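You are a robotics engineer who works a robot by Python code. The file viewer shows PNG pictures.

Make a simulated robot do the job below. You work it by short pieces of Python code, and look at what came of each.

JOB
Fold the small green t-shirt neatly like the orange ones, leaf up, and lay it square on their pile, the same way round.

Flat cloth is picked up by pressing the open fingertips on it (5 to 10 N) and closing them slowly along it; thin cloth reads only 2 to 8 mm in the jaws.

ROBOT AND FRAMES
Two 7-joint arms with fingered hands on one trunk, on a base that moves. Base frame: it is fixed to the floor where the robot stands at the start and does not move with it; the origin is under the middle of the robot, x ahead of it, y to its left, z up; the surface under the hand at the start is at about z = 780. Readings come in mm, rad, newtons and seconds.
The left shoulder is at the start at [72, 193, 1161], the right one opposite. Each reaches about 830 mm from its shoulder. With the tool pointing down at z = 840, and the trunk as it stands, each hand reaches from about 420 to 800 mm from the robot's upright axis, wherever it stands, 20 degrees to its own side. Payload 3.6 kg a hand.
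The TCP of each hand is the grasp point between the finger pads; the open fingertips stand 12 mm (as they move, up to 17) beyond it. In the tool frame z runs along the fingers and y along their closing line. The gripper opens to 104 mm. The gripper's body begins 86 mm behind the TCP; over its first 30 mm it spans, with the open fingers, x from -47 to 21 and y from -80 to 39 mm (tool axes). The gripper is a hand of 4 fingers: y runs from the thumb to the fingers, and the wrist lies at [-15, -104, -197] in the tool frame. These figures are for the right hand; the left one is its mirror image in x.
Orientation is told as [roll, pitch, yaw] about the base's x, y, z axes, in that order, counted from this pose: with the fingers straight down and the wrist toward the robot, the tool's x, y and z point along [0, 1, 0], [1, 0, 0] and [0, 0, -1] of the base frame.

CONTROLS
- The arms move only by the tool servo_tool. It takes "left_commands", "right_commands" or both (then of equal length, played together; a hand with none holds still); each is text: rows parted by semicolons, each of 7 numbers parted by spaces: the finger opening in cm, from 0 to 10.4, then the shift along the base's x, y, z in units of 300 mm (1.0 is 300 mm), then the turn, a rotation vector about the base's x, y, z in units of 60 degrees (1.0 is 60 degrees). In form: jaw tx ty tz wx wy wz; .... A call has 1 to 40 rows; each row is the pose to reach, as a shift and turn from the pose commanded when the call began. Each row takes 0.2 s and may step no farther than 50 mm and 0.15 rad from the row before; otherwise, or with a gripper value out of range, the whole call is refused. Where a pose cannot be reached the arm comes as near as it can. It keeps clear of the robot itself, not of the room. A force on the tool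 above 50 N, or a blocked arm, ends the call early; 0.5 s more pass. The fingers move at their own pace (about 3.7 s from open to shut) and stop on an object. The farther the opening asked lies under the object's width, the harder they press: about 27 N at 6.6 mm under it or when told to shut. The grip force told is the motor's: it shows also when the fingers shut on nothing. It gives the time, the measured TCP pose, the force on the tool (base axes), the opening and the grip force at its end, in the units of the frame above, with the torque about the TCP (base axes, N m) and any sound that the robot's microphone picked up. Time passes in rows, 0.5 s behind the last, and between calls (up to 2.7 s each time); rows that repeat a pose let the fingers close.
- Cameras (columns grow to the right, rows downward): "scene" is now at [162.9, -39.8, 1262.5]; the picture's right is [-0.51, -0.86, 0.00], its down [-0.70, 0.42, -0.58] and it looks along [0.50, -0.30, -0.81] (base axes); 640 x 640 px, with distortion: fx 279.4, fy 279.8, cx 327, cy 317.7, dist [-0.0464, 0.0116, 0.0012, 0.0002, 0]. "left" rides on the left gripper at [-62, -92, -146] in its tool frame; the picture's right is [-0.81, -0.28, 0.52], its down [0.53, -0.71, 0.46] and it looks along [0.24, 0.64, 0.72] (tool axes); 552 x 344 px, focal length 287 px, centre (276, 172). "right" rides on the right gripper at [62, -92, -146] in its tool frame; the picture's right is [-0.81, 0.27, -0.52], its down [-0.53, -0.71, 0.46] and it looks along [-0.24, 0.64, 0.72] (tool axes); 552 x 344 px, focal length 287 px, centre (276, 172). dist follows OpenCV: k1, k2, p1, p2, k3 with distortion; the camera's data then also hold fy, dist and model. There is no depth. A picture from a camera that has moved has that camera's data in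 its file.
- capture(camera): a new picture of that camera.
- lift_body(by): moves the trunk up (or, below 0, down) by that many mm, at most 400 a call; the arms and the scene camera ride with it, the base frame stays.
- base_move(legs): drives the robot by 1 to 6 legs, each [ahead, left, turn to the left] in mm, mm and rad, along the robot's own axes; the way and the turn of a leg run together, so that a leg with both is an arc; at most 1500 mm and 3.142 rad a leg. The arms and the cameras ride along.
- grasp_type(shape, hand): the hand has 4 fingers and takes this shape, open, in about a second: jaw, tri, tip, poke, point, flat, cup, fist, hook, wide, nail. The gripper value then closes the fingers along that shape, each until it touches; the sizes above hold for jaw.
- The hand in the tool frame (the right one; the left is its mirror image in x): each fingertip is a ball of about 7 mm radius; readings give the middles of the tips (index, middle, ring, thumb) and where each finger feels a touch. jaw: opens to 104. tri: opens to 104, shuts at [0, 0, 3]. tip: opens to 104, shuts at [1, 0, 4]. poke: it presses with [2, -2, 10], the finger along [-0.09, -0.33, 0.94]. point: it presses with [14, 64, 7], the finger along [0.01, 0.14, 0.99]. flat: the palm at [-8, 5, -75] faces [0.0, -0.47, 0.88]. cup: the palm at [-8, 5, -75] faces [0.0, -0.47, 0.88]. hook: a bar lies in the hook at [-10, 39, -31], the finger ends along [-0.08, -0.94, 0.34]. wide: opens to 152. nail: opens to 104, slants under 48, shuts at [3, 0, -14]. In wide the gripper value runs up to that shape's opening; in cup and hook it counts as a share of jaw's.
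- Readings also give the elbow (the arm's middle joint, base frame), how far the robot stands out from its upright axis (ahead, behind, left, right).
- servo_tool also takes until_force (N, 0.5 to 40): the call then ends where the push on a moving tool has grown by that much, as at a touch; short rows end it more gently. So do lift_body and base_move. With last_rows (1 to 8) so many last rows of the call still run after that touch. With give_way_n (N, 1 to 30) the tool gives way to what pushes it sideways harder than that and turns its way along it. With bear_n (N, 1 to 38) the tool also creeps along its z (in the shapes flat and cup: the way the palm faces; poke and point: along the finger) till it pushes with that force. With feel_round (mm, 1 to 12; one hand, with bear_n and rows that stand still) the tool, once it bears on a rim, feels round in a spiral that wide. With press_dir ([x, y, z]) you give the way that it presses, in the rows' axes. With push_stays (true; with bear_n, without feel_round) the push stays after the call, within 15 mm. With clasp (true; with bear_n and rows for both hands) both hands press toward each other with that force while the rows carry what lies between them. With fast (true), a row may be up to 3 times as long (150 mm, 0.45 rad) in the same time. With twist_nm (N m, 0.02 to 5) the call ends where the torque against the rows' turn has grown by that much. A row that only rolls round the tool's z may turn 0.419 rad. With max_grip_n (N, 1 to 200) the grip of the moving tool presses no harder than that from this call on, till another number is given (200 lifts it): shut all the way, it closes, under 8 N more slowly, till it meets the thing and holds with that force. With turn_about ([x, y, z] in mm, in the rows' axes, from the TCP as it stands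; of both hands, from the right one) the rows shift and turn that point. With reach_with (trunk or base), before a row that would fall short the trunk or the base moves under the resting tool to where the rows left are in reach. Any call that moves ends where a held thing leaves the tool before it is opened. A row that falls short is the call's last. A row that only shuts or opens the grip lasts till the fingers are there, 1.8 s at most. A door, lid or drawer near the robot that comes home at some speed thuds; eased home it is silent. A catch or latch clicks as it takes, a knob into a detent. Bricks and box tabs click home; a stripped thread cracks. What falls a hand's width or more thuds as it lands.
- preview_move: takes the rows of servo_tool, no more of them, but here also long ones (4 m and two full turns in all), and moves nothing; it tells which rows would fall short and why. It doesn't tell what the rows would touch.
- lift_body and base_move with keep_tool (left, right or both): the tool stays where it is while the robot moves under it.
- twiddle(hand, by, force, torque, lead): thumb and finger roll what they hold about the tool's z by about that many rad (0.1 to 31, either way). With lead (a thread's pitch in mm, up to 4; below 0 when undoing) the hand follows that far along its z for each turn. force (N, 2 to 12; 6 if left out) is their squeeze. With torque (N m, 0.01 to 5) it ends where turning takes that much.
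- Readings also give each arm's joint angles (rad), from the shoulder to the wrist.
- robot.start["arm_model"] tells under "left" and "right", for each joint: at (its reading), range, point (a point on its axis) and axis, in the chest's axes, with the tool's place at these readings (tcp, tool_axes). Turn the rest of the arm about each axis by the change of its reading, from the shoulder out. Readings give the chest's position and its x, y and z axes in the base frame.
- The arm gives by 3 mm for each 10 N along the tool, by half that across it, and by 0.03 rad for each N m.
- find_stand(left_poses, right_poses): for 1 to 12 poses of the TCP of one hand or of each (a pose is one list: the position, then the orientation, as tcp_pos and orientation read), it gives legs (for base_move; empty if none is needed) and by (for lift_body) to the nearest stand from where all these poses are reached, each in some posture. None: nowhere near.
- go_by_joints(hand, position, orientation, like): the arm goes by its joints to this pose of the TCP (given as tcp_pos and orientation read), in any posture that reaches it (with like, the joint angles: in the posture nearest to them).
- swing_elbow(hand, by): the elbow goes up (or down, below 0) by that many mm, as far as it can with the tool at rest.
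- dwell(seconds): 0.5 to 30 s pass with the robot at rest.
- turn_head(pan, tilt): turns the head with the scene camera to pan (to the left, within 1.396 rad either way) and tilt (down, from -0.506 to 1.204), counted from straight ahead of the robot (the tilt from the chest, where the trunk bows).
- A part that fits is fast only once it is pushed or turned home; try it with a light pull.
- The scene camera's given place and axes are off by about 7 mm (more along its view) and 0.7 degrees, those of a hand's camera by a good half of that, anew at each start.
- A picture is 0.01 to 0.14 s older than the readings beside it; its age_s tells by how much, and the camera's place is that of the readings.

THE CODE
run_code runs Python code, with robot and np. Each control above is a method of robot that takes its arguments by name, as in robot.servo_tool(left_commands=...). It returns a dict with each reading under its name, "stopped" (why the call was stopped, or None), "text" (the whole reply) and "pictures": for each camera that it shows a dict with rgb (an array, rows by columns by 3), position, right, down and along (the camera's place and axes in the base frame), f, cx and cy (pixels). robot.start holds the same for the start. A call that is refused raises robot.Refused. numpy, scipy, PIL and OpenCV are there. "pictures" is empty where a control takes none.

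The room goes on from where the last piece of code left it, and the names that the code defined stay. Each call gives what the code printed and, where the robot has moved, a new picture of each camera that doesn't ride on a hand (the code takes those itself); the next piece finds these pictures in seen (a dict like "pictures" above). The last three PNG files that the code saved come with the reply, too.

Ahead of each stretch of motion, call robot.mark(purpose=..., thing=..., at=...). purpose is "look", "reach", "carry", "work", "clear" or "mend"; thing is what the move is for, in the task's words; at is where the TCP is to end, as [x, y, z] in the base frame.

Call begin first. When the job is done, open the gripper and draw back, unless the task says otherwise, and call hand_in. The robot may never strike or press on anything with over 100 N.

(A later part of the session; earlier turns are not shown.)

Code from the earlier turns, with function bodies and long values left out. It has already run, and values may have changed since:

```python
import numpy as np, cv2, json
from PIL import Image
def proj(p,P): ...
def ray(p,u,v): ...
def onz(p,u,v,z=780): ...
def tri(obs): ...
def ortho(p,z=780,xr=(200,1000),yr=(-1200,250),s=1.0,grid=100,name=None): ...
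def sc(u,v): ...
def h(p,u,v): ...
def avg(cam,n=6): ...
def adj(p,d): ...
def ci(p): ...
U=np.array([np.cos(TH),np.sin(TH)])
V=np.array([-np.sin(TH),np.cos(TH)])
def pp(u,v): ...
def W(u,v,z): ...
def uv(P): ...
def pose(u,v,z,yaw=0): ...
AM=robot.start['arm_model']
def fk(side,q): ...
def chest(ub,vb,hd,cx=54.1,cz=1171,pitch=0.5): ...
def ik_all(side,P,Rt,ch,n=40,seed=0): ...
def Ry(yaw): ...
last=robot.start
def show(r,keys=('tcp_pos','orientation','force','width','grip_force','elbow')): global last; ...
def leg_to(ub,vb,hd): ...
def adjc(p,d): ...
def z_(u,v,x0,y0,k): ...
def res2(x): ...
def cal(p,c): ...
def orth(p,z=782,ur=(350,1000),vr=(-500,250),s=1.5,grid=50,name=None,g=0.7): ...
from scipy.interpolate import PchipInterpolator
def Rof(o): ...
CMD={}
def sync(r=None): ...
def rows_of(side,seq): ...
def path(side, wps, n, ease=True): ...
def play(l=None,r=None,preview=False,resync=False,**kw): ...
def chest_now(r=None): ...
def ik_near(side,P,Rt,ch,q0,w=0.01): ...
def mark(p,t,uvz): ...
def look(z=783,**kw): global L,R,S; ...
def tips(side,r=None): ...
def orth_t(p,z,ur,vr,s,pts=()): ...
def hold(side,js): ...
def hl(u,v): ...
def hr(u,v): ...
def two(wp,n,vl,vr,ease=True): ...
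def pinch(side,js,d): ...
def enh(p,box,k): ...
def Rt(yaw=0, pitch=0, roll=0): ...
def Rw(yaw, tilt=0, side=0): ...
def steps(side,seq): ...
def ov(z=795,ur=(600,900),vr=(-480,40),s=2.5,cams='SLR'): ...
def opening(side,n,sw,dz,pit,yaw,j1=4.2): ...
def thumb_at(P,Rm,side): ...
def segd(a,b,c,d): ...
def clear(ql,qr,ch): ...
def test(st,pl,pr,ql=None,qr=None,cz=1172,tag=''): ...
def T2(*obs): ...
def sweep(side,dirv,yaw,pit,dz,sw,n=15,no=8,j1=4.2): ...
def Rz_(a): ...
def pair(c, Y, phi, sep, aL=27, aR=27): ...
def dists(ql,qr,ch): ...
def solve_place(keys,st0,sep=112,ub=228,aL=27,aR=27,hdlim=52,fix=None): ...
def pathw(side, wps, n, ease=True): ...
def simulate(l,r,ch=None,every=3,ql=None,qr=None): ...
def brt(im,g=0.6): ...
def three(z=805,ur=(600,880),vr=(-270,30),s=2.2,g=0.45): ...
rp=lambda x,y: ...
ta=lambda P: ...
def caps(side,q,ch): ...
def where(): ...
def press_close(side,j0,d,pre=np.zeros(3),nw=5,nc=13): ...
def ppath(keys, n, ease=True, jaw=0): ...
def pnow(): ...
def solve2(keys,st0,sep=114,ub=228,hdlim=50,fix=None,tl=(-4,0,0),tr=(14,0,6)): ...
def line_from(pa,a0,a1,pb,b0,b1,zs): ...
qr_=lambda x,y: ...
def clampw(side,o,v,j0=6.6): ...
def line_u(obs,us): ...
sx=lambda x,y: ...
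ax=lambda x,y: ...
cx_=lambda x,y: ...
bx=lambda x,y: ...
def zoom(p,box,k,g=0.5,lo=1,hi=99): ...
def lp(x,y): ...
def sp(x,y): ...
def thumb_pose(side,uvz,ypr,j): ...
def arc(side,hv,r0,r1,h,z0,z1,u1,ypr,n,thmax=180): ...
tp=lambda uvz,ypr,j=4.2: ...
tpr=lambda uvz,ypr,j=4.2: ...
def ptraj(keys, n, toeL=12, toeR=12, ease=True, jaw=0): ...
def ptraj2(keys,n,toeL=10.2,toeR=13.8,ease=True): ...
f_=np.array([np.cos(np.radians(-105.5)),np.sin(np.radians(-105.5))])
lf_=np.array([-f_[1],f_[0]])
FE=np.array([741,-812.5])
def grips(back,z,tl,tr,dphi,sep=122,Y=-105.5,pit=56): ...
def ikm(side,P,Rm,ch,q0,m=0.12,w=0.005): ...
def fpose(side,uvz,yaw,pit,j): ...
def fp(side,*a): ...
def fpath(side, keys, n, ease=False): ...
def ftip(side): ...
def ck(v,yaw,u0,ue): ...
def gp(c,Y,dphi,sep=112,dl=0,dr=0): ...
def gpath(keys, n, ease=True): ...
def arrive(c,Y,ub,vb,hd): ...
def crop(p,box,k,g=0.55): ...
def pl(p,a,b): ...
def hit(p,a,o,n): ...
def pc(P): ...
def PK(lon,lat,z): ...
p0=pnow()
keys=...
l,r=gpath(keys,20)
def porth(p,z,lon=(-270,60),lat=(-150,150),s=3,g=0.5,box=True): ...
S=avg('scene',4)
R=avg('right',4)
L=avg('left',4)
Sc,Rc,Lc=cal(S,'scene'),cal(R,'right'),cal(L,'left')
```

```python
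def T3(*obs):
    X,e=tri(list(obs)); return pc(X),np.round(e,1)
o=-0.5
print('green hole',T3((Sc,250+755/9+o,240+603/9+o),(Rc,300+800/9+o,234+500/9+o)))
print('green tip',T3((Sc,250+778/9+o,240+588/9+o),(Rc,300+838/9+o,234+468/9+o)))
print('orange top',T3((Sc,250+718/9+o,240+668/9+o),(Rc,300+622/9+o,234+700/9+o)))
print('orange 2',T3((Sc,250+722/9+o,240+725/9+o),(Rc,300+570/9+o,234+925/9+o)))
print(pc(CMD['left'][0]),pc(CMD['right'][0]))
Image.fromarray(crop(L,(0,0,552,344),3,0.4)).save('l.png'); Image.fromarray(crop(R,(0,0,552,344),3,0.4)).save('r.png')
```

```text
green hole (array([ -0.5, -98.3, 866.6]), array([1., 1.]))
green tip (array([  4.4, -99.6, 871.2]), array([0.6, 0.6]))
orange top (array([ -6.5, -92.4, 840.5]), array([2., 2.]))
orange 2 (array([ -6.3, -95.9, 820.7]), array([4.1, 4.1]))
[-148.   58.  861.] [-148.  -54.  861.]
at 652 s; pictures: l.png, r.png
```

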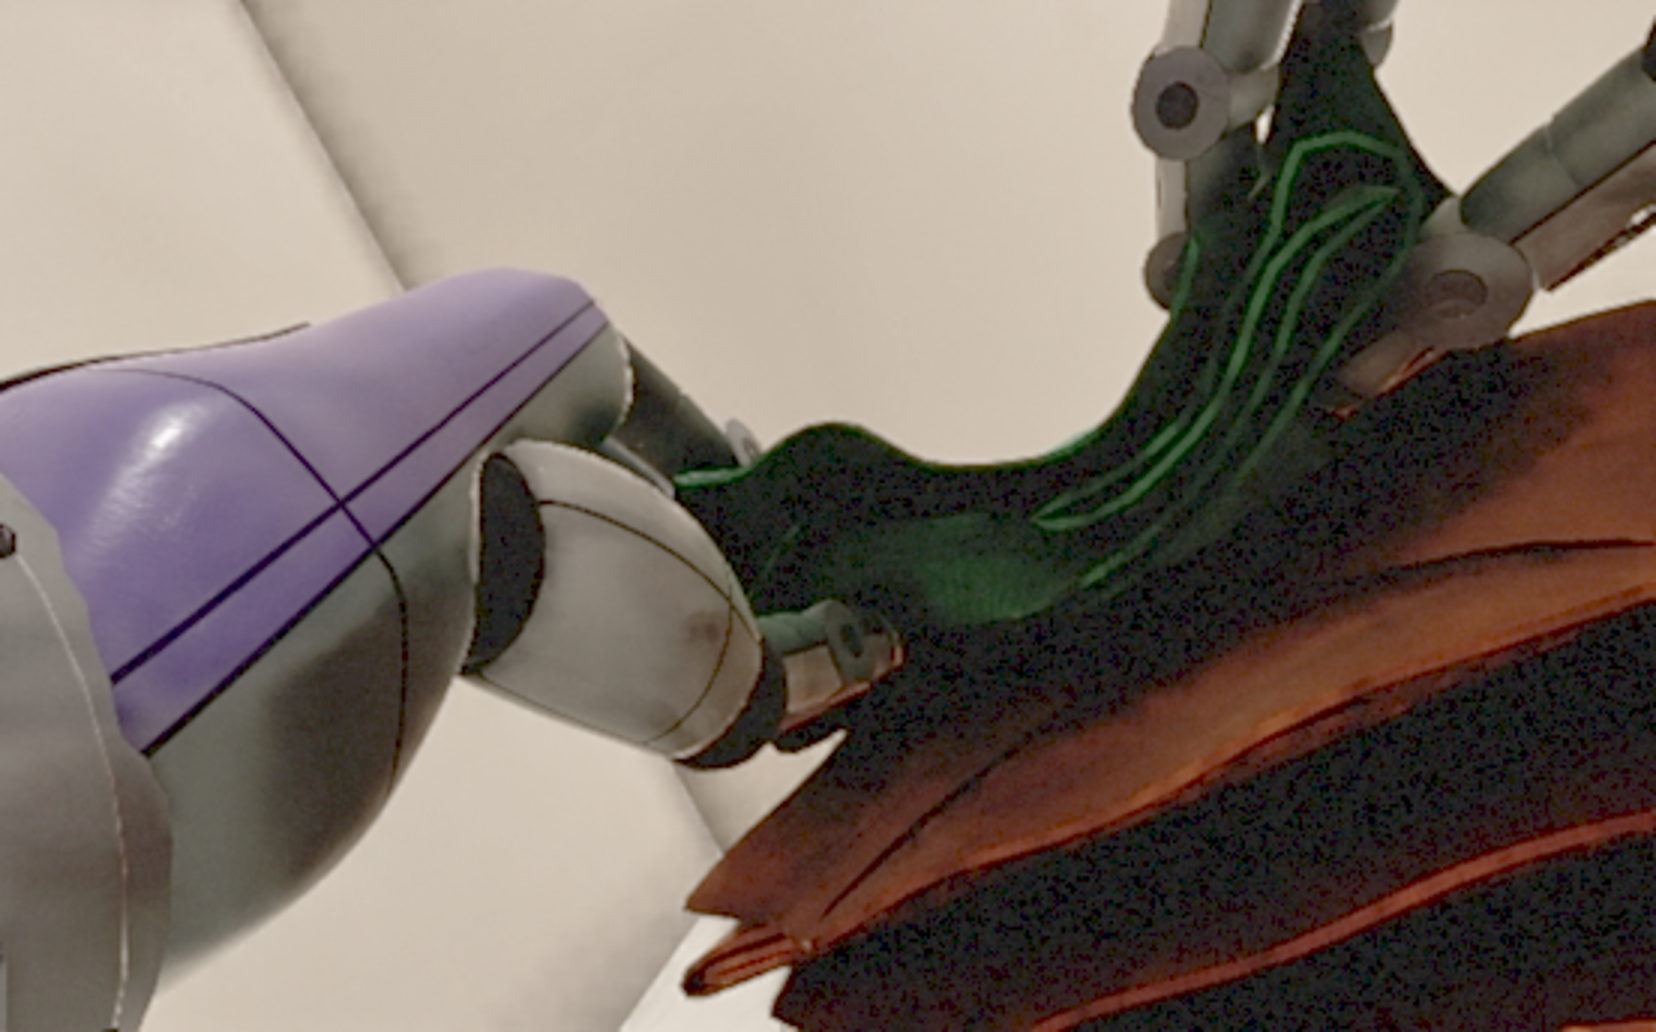

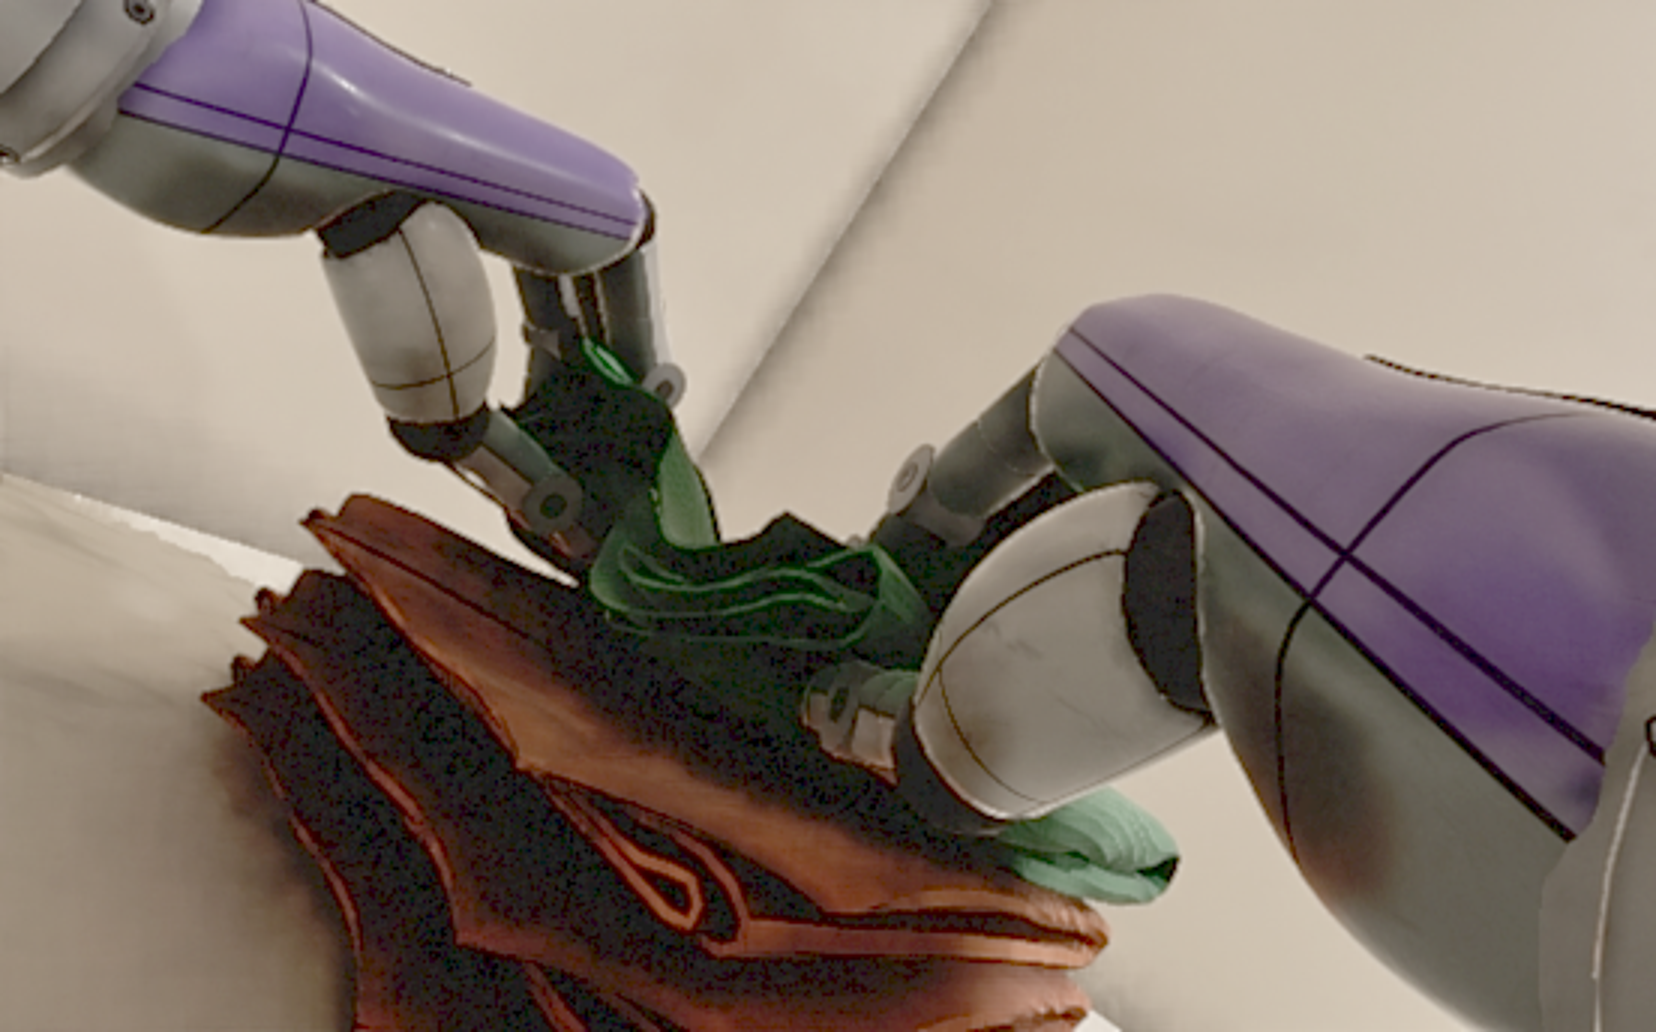

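```python
for s in('left','right'): print([ (j['range']) for j in (robot.start['arm_model'][s]['joints'] if 'joints' in robot.start['arm_model'][s] else [])])
l,r=gpath([(0,*PK(-148,2,861),-105.5,0,112,0),(1,*PK(-160,4,859),-106.8,0,119,0)],6)
print([pc(q[0]) for q in (l[-1],r[-1])])
play(l,r,preview=True); ql,qr=simulate(l,r)
```

```text
[]
[]
[array([-158.7,   63.5,  859. ]), array([-161.3,  -55.5,  859. ])]
every row is in reach
left fingertips at the last pose, as now bent (base frame): [[647.0, -867.0, 867.0], [666.0, -869.0, 863.0], [682.0, -872.0, 861.0], [647.0, -855.0, 857.0]]
right fingertips at the last pose, as now bent (base frame): [[566.0, -806.0, 867.0], [550.0, -813.0, 866.0], [530.0, -812.0, 863.0], [556.0, -797.0, 857.0]]
0 0.0 [ 1.6  0.6 -1.9  0.6  0.7  1.2  0.9] 0.0 [ 1.3 -0.2 -1.6  1.1 -0.8 -1.7  1.7] arm-arm 63 fing/fing vl -249 vr -707 umax 937 zmin 829
3 0.0 [ 1.6  0.5 -1.9  0.4  0.6  1.3  0.9] 0.0 [ 1.3 -0.2 -1.6  1.1 -0.8 -1.7  1.7] arm-arm 67 fing/fing vl -249 vr -696 umax 944 zmin 828
5 0.0 [ 1.6  0.5 -1.9  0.3  0.6  1.3  1. ] 0.0 [ 1.2 -0.3 -1.6  1.1 -0.8 -1.7  1.7] arm-arm 69 fing/fing vl -249 vr -691 umax 948 zmin 828
at 652 s; pictures: scene
```

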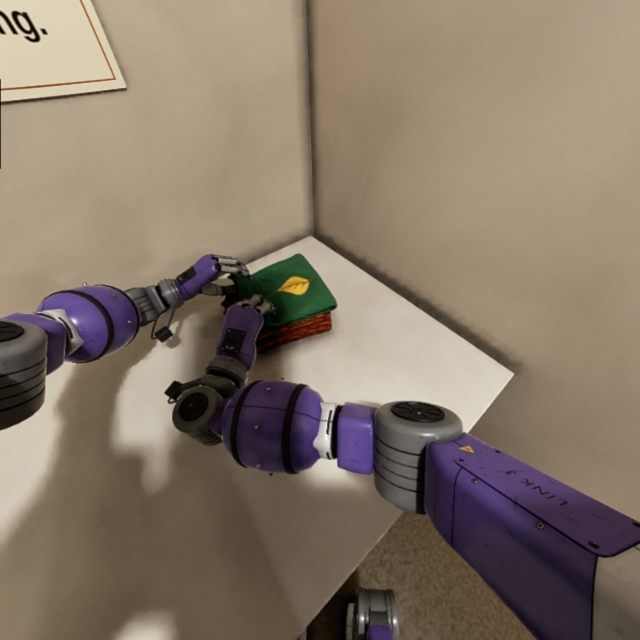

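```python
print([np.array(AM[s]['range']).round(2).tolist() for s in('left','right')])
def tpath(side,keys,n,ease=False):
    # keys: frac, lon, lat, z of thumb tip, yaw rel pile, pitch, jaw
    X=np.array([k[1:] for k in keys],float); f=PchipInterpolator([k[0] for k in keys],X); s=np.arange(1,n+1)/n
    if ease: s=0.5*s+0.5*(3*s**2-2*s**3)
    out=[]
    for x in f(s):
        ypr=(x[3]-105.5,x[4],0); j=float(np.clip(x[5],0,10.4))
        out.append((W(*thumb_pose(side,PK(*x[:3]),ypr,j)),Rt(*ypr),j))
    return out
t0=[pc(q[0]+q[1]@np.array([0,-7.7,3])) for q in (l[-1],r[-1])]; print(t0)
def rel(t0):
    a,b=t0
    la=tpath('left',[(0,*a,6.7,56,0),(0.35,a[0]-3,a[1]+1,a[2]+1,9,56,3.2),(0.7,-200,68,a[2]+3,20,55,5),(1,-238,66,a[2]+9,30,52,5.5)],18)
    ra=tpath('right',[(0,*b,50.7,56,0),(0.35,b[0]-2,b[1]-2,b[2]+1,51,56,3.2),(0.7,-186,-86,b[2]+3,54,55,5),(1,-212,-120,b[2]+9,58,52,5.5)],18)
    return la,ra
la,ra=rel(t0)
simulate(la,ra,ql=ql,qr=qr,every=2)
play(l+la,r+ra,preview=True)
```

```text
[[[-1.15, 2.97], [-0.4, 2.57], [-2.57, 2.57], [0.03, 2.51], [-2.86, 2.86], [-2.01, 2.01], [-3.0, 3.0]], [[-1.15, 2.97], [-0.4, 2.57], [-2.57, 2.57], [0.03, 2.51], [-2.86, 2.86], [-2.01, 2.01], [-3.0, 3.0]]]
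[array([-160.5,   63.3,  850.9]), array([-162.5,  -56.9,  850.9])]
0 0.0 [ 1.6  0.5 -1.9  0.4  0.6  1.3  1. ] 0.0 [ 1.3 -0.3 -1.6  1.1 -0.8 -1.7  1.7] arm-arm 68 fing/fing vl -249 vr -692 umax 948 zmin 830
2 0.0 [ 1.6  0.6 -1.9  0.5  0.6  1.2  0.9] 0.0 [ 1.3 -0.3 -1.6  1.1 -0.8 -1.7  1.7] arm-arm 66 fing/fing vl -249 vr -695 umax 946 zmin 835
4 0.0 [ 1.7  0.6 -1.9  0.6  0.7  1.2  0.9] 0.0 [ 1.3 -0.3 -1.6  1.1 -0.8 -1.7  1.7] arm-arm 66 fing/fing vl -249 vr -698 umax 943 zmin 839
6 0.0 [ 1.7  0.6 -1.9  0.7  0.7  1.1  0.9] 0.0 [ 1.3 -0.2 -1.5  1.1 -0.8 -1.7  1.7] arm-arm 67 fing/fing vl -249 vr -700 umax 939 zmin 843
8 0.0 [ 1.7  0.7 -1.9  0.8  0.7  1.   0.8] 0.0 [ 1.3 -0.2 -1.6  1.2 -0.8 -1.7  1.7] arm-arm 75 fing/fing vl -249 vr -703 umax 931 zmin 847
10 0.0 [ 1.7  0.8 -1.8  0.9  0.7  0.9  0.7] 0.0 [ 1.3 -0.2 -1.6  1.2 -0.8 -1.7  1.6] arm-arm 85 palm/fing vl -228 vr -706 umax 922 zmin 852
12 0.0 [ 1.7  0.9 -1.8  1.   0.8  0.8  0.7] 0.0 [ 1.3 -0.2 -1.6  1.3 -0.8 -1.7  1.6] arm-arm 93 palm/fing vl -206 vr -708 umax 912 zmin 856
14 0.0 [ 1.7  0.9 -1.8  1.1  0.8  0.7  0.6] 0.0 [ 1.2 -0.2 -1.6  1.4 -0.8 -1.7  1.6] arm-arm 100 cam/cam vl -187 vr -711 umax 911 zmin 862
16 0.0 [ 1.6  1.  -1.7  1.2  0.9  0.7  0.5] 0.0 [ 1.2 -0.2 -1.6  1.4 -0.8 -1.8  1.6] arm-arm 100 cam/palm vl -167 vr -713 umax 916 zmin 870
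17 0.0 [ 1.6  1.  -1.7  1.3  0.9  0.6  0.5] 0.0 [ 1.2 -0.2 -1.6  1.5 -0.8 -1.8  1.5] arm-arm 101 cam/palm vl -157 vr -713 umax 919 zmin 874
every row is in reach
left fingertips at the last pose, as now bent (base frame): [[692.0, -823.0, 897.0], [710.0, -816.0, 893.0], [726.0, -813.0, 892.0], [687.0, -811.0, 887.0]]
right fingertips at the last pose, as now bent (base frame): [[545.0, -746.0, 896.0], [530.0, -755.0, 896.0], [511.0, -757.0, 893.0], [533.0, -738.0, 888.0]]
at 652 s; pictures: scene
```

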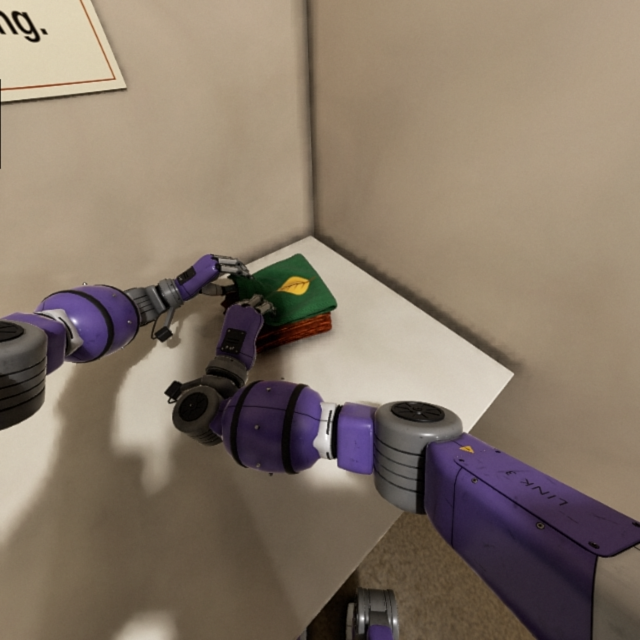

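```python
l,r=gpath([(0,*PK(-148,2,861),-105.5,0,112,0),(1,*PK(-160,4,860),-106.8,0,119,0)],6)
mark('carry','folded green t-shirt',PK(-160,4,860))
play(l,r); print(last['left_fingertips'],last['right_fingertips']); look()
Sc,Rc,Lc=cal(S,'scene'),cal(R,'right'),cal(L,'left')
Image.fromarray(np.hstack([porth(Sc,845),porth(Sc,870)])).save('o.png')
Image.fromarray(np.hstack([crop(S,(250,240,350,350),9),crop(R,(300,234,400,344),9)])).save('z.png')
```

```text
t 654.2 stopped None
left uvz [ 844.2 -676.8  860. ] ori [-0.004, -0.977, -1.962] F [-2.4, 0.4, 0.2] w 2.3 g 27.0 elb [ 664. -358. 1031.] q [1.611, 0.524, -1.899, 0.394, 0.641, 1.286, 0.949]
right uvz [ 730.8 -641.6  859.7] ori [0.002, -0.981, -1.204] F [0.9, -0.8, 0.5] w 4.6 g 26.8 elb [ 364. -634.  950.] q [1.244, -0.272, -1.56, 1.066, -0.852, -1.669, 1.731]
robot x, y, heading [110.3, -433.6, -0.95]; stands out [700.0, 260.0, 460.0, 260.0]; chest position [139.0, -479.8, 1174.2]; 
[[-6.9, 13.2, 5.7], [11.1, 5.7, 1.6], [27.1, 3.0, -0.6], [-12.3, -1.5, 0.5]] [[6.6, 13.5, 4.5], [-10.0, 13.7, 6.9], [-28.4, 6.5, 0.7], [1.5, -2.1, 0.5]]
at 654 s; pictures: scene, s.png, o.png, z.png
```

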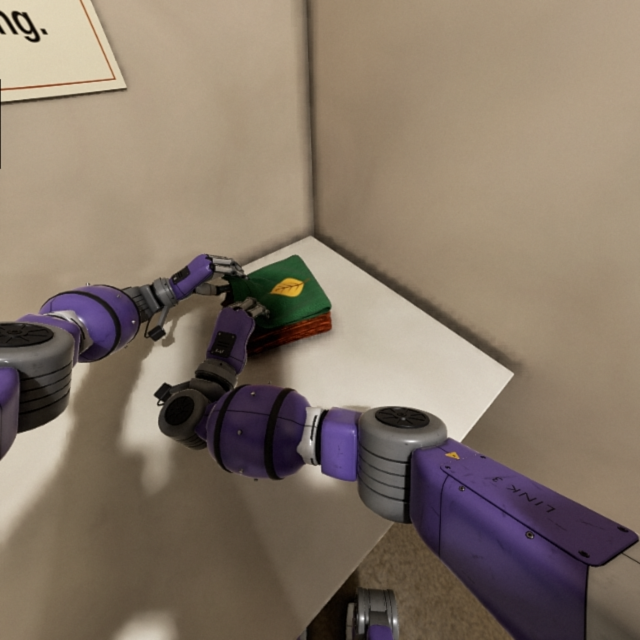

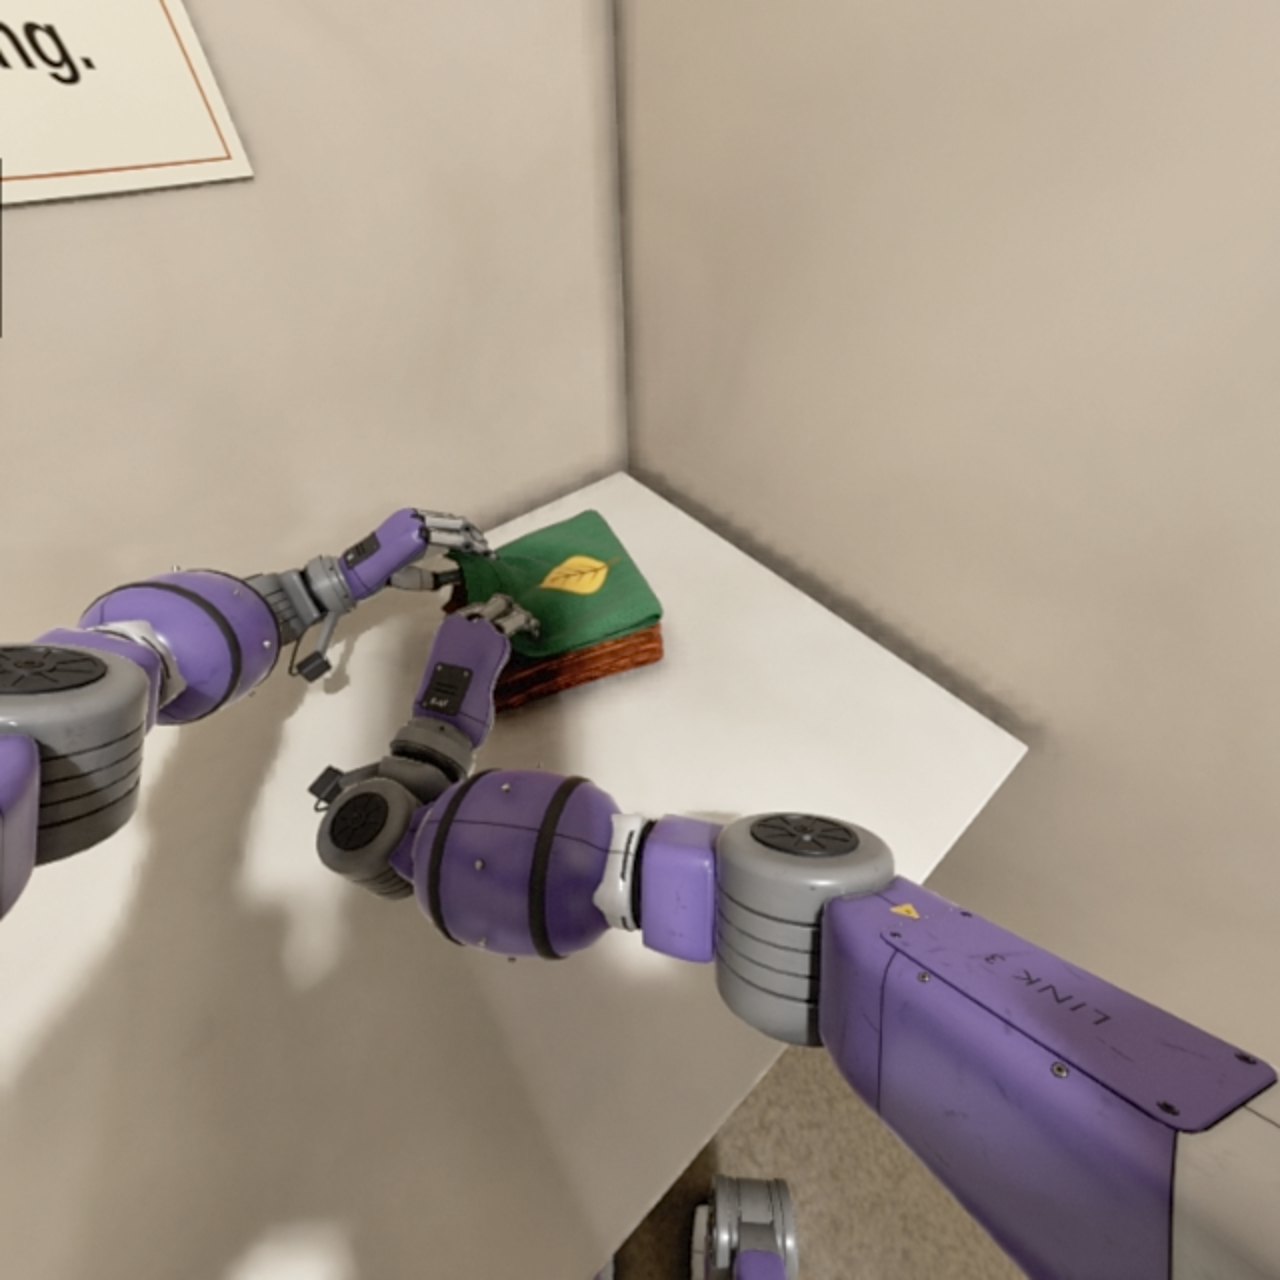

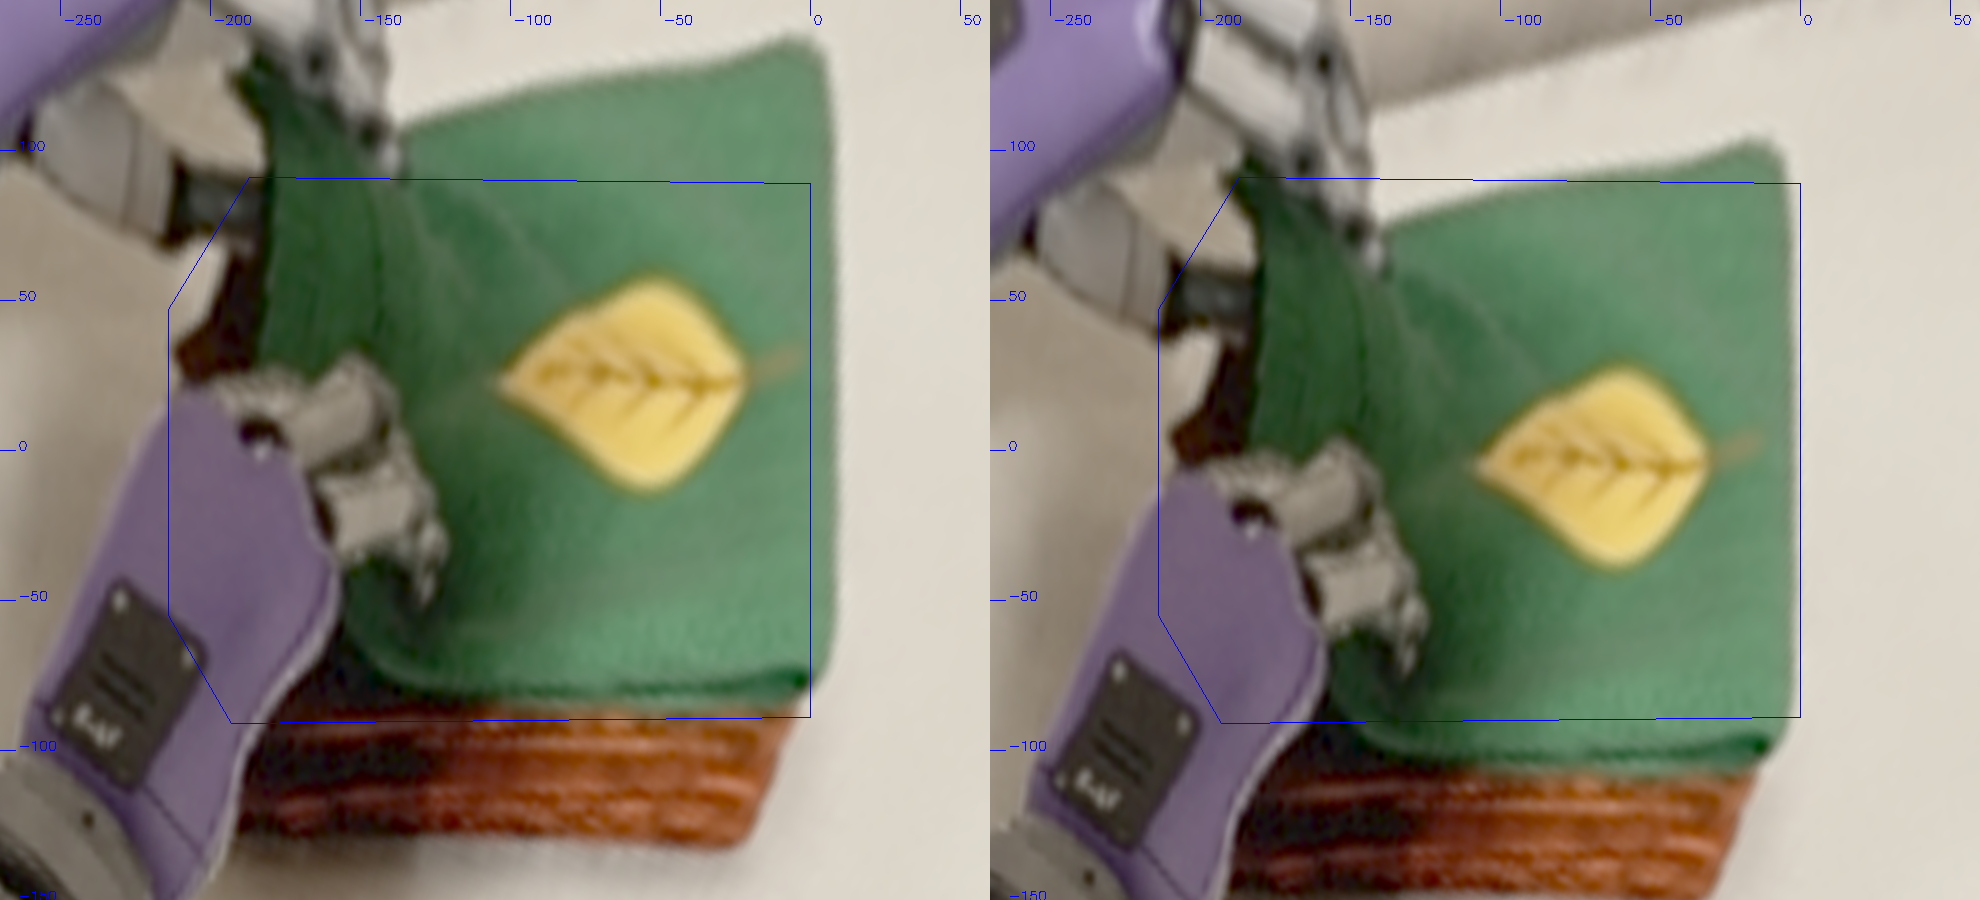

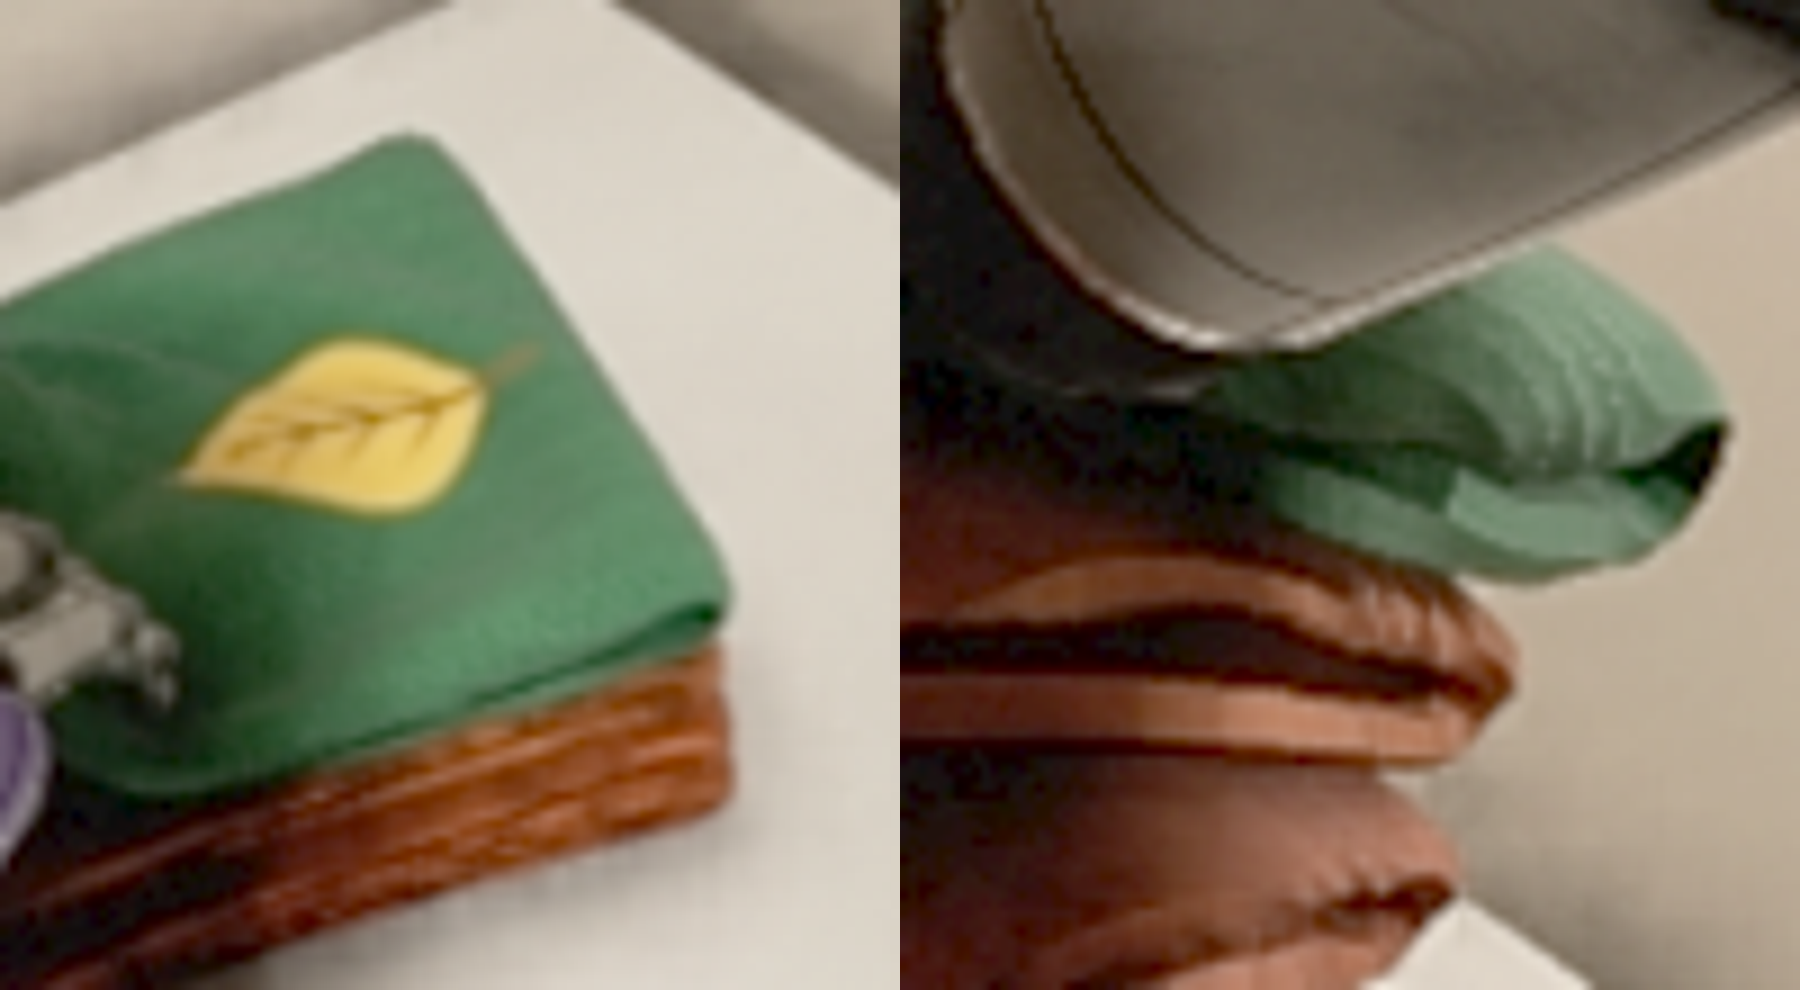

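```python
print('green hole',T3((Sc,250+700/9+o,240+615/9+o),(Rc,300+795/9+o,234+462/9+o)))
print('orange top',T3((Sc,250+718/9+o,240+668/9+o),(Rc,300+612/9+o,234+668/9+o)))
t0=[pc(CMD[s][0]+CMD[s][1]@np.array([0,-7.7,3])) for s in ('left','right')]; print(t0)
la,ra=rel(t0)
print(steps('left',la),steps('right',ra))
mark('clear','folded green t-shirt',uv((la[-1][0]+ra[-1][0])/2))
play(la,ra); look()
Sc,Rc,Lc=cal(S,'scene'),cal(R,'right'),cal(L,'left')
Image.fromarray(np.hstack([porth(Sc,845),porth(Sc,865)])).save('o.png')
```

```text
green hole (array([ -14.8, -100.2,  869.7]), array([1.9, 1.9]))
orange top (array([ -6.7, -92.4, 840.7]), array([1.9, 1.9]))
[array([-160.5,   63.3,  851.9]), array([-162.5,  -56.9,  851.9])]
(np.float64(7.541496018186703), 0.037182122392032904) (np.float64(8.561846773066694), 0.019419887660277708)
t 658.4 stopped None
left uvz [ 873.3 -619.5  889.9] ori [0.002, -0.902, -1.562] F [-1.3, 0.4, -0.5] w 53.1 g 0.0 elb [ 679. -212. 1084.] q [1.641, 1.028, -1.724, 1.293, 0.927, 0.609, 0.468]
right uvz [ 694.8 -589.2  890.2] ori [-0.002, -0.902, -1.068] F [0.8, 0.8, -0.5] w 53.1 g 0.1 elb [ 344. -654.  937.] q [1.211, -0.176, -1.573, 1.466, -0.841, -1.745, 1.518]
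robot x, y, heading [110.3, -433.6, -0.95]; stands out [690.0, 260.0, 530.0, 260.0]; chest position [139.1, -479.9, 1174.5];
at 658 s; pictures: scene, h.png, s.png, o.png
```

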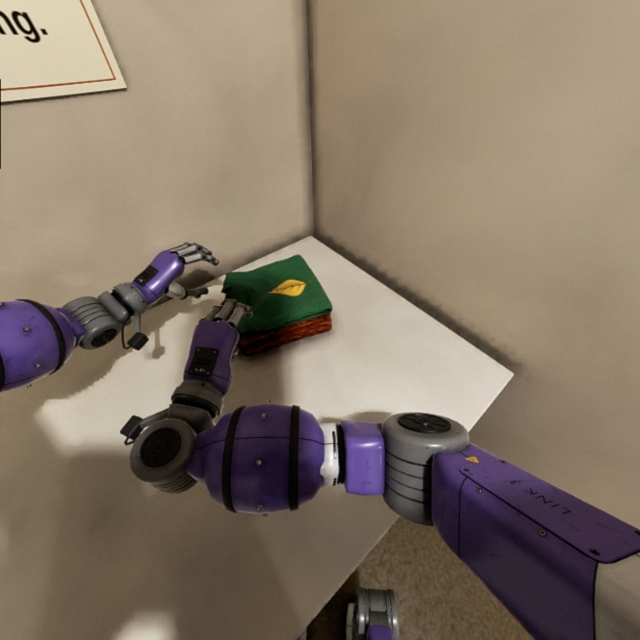

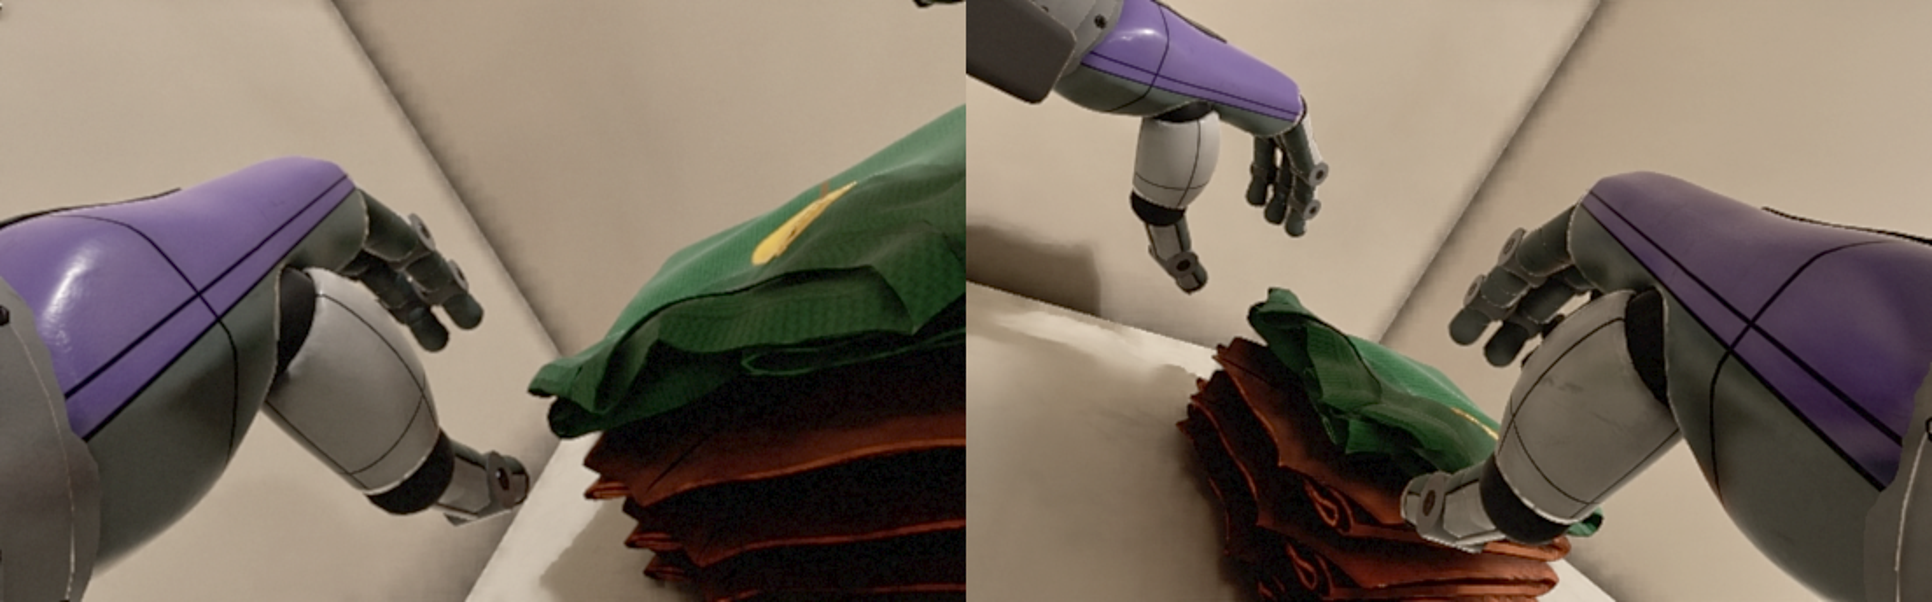

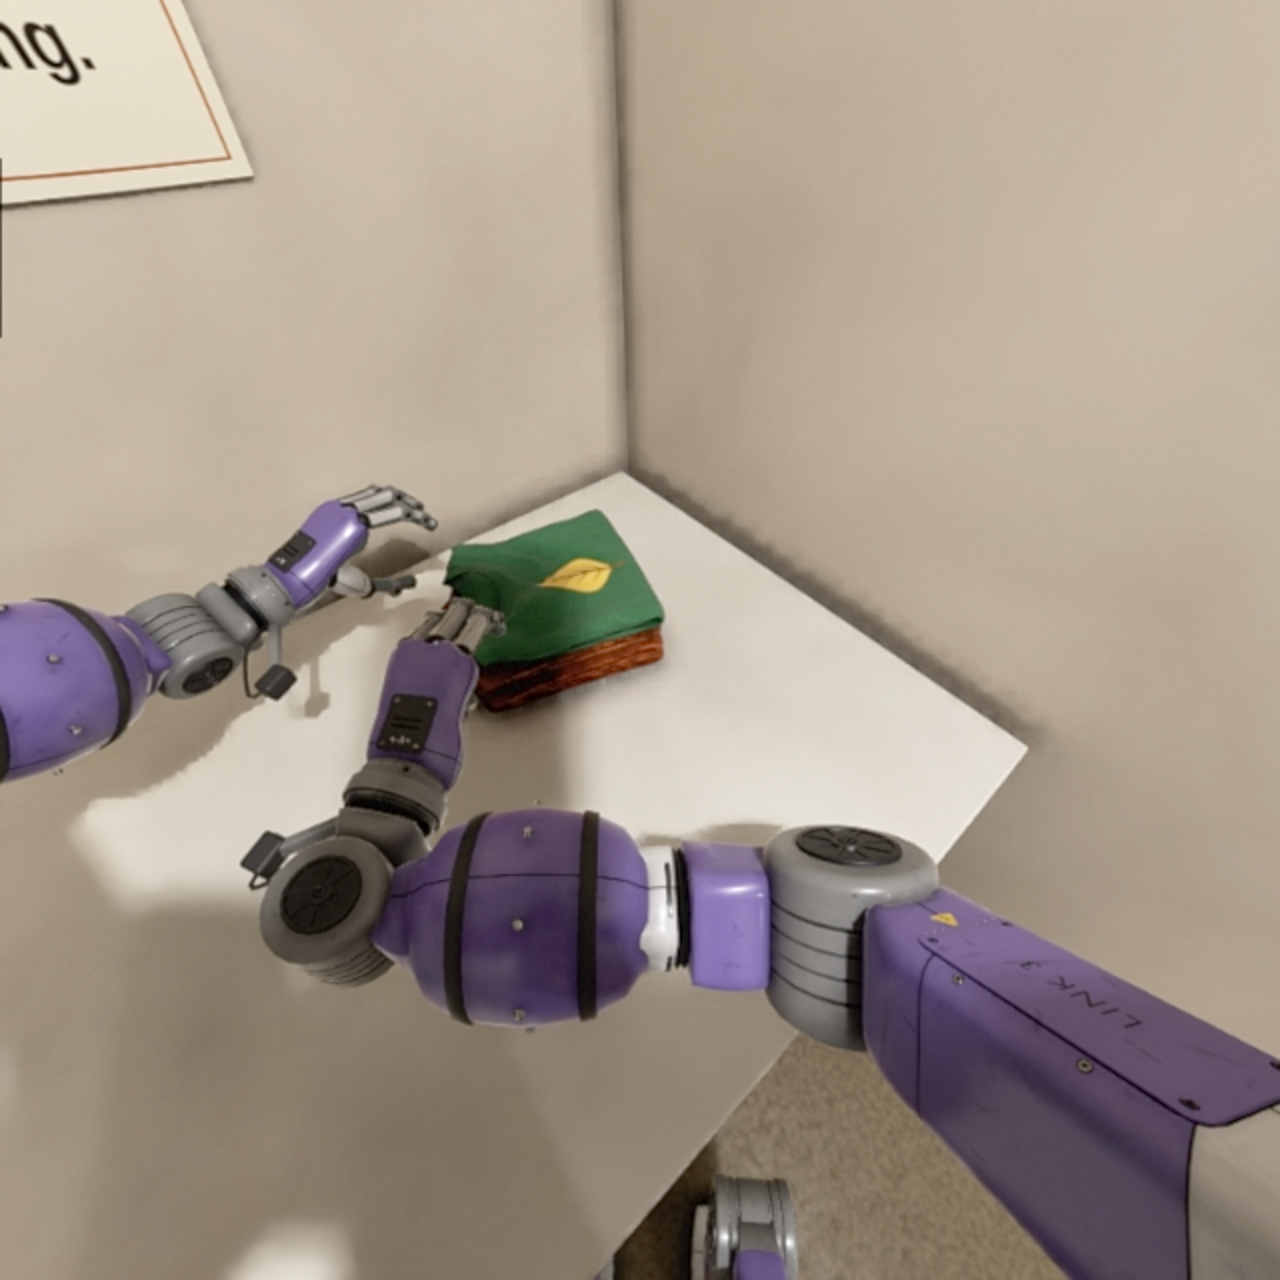

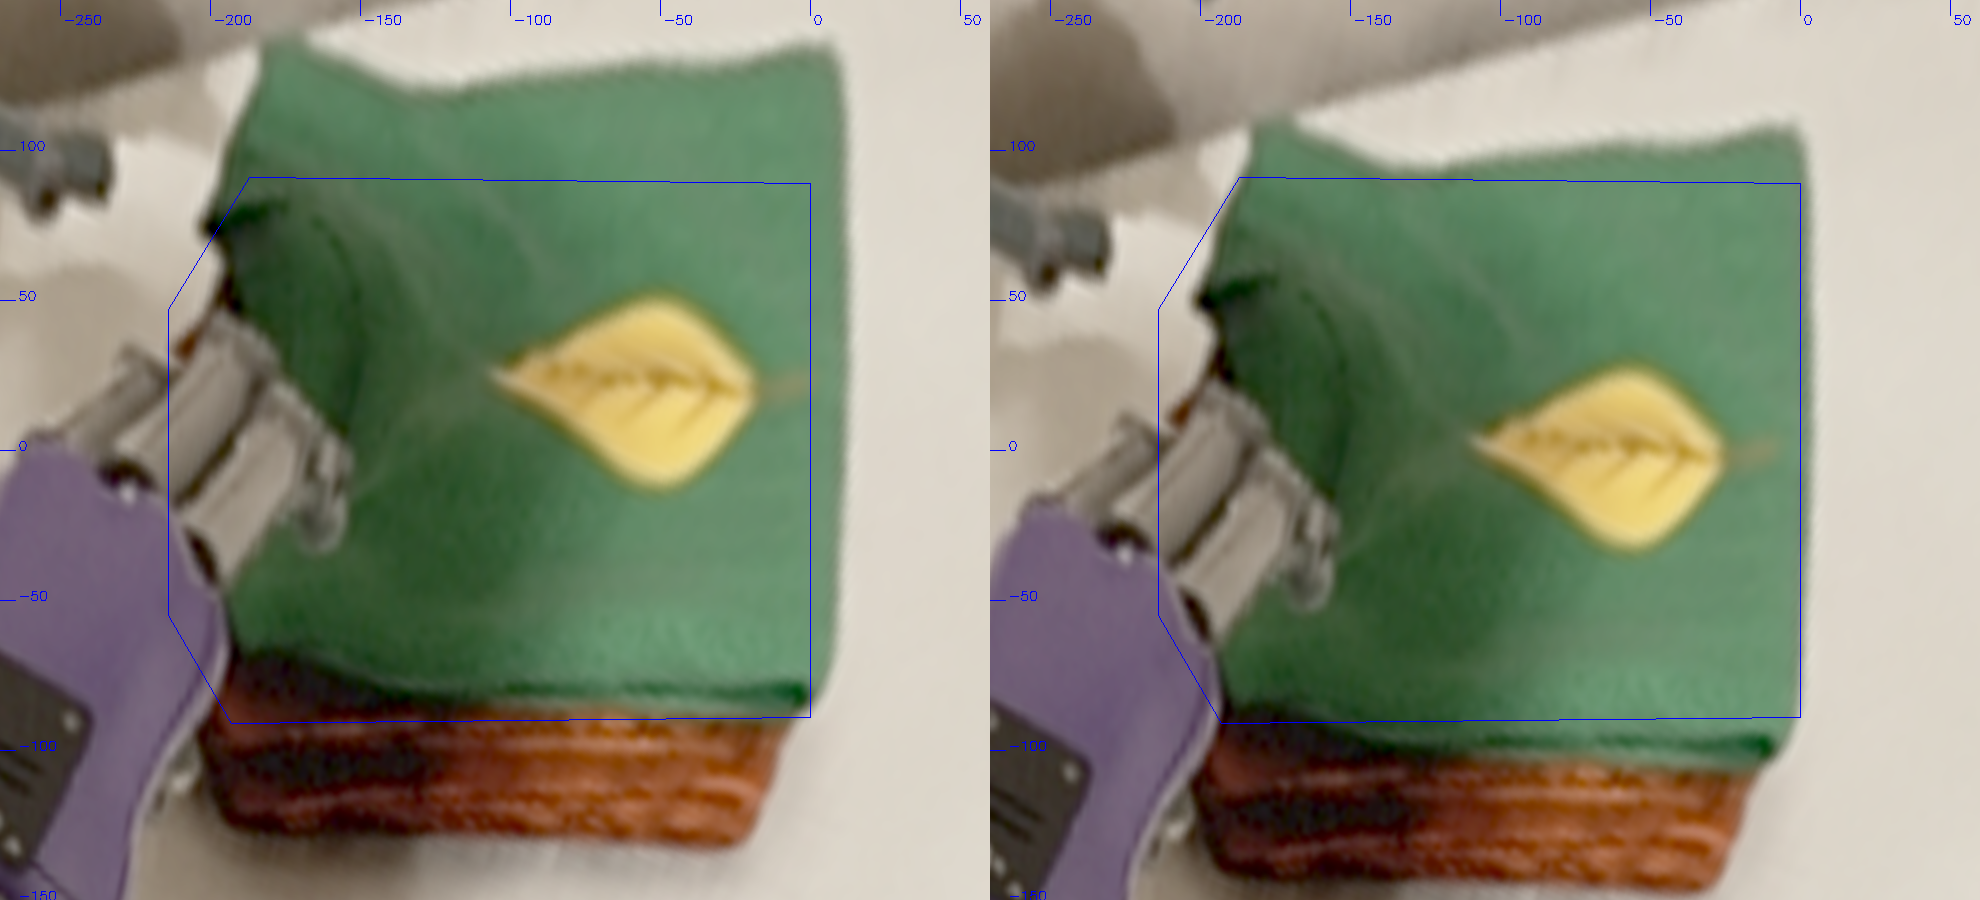

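```python
S=avg('scene',6);R=avg('right',6);L=avg('left',6)
Sc,Rc,Lc=cal(S,'scene'),cal(R,'right'),cal(L,'left')
Image.fromarray(crop(L,(282,44,552,344),5,0.45)).save('l.png'); Image.fromarray(crop(R,(100,144,380,344),6,0.45)).save('r.png')
Image.fromarray(crop(S,(205,245,345,365),10,0.5)).save('z.png')
```

```text
at 658 s; pictures: l.png, r.png, z.png
```

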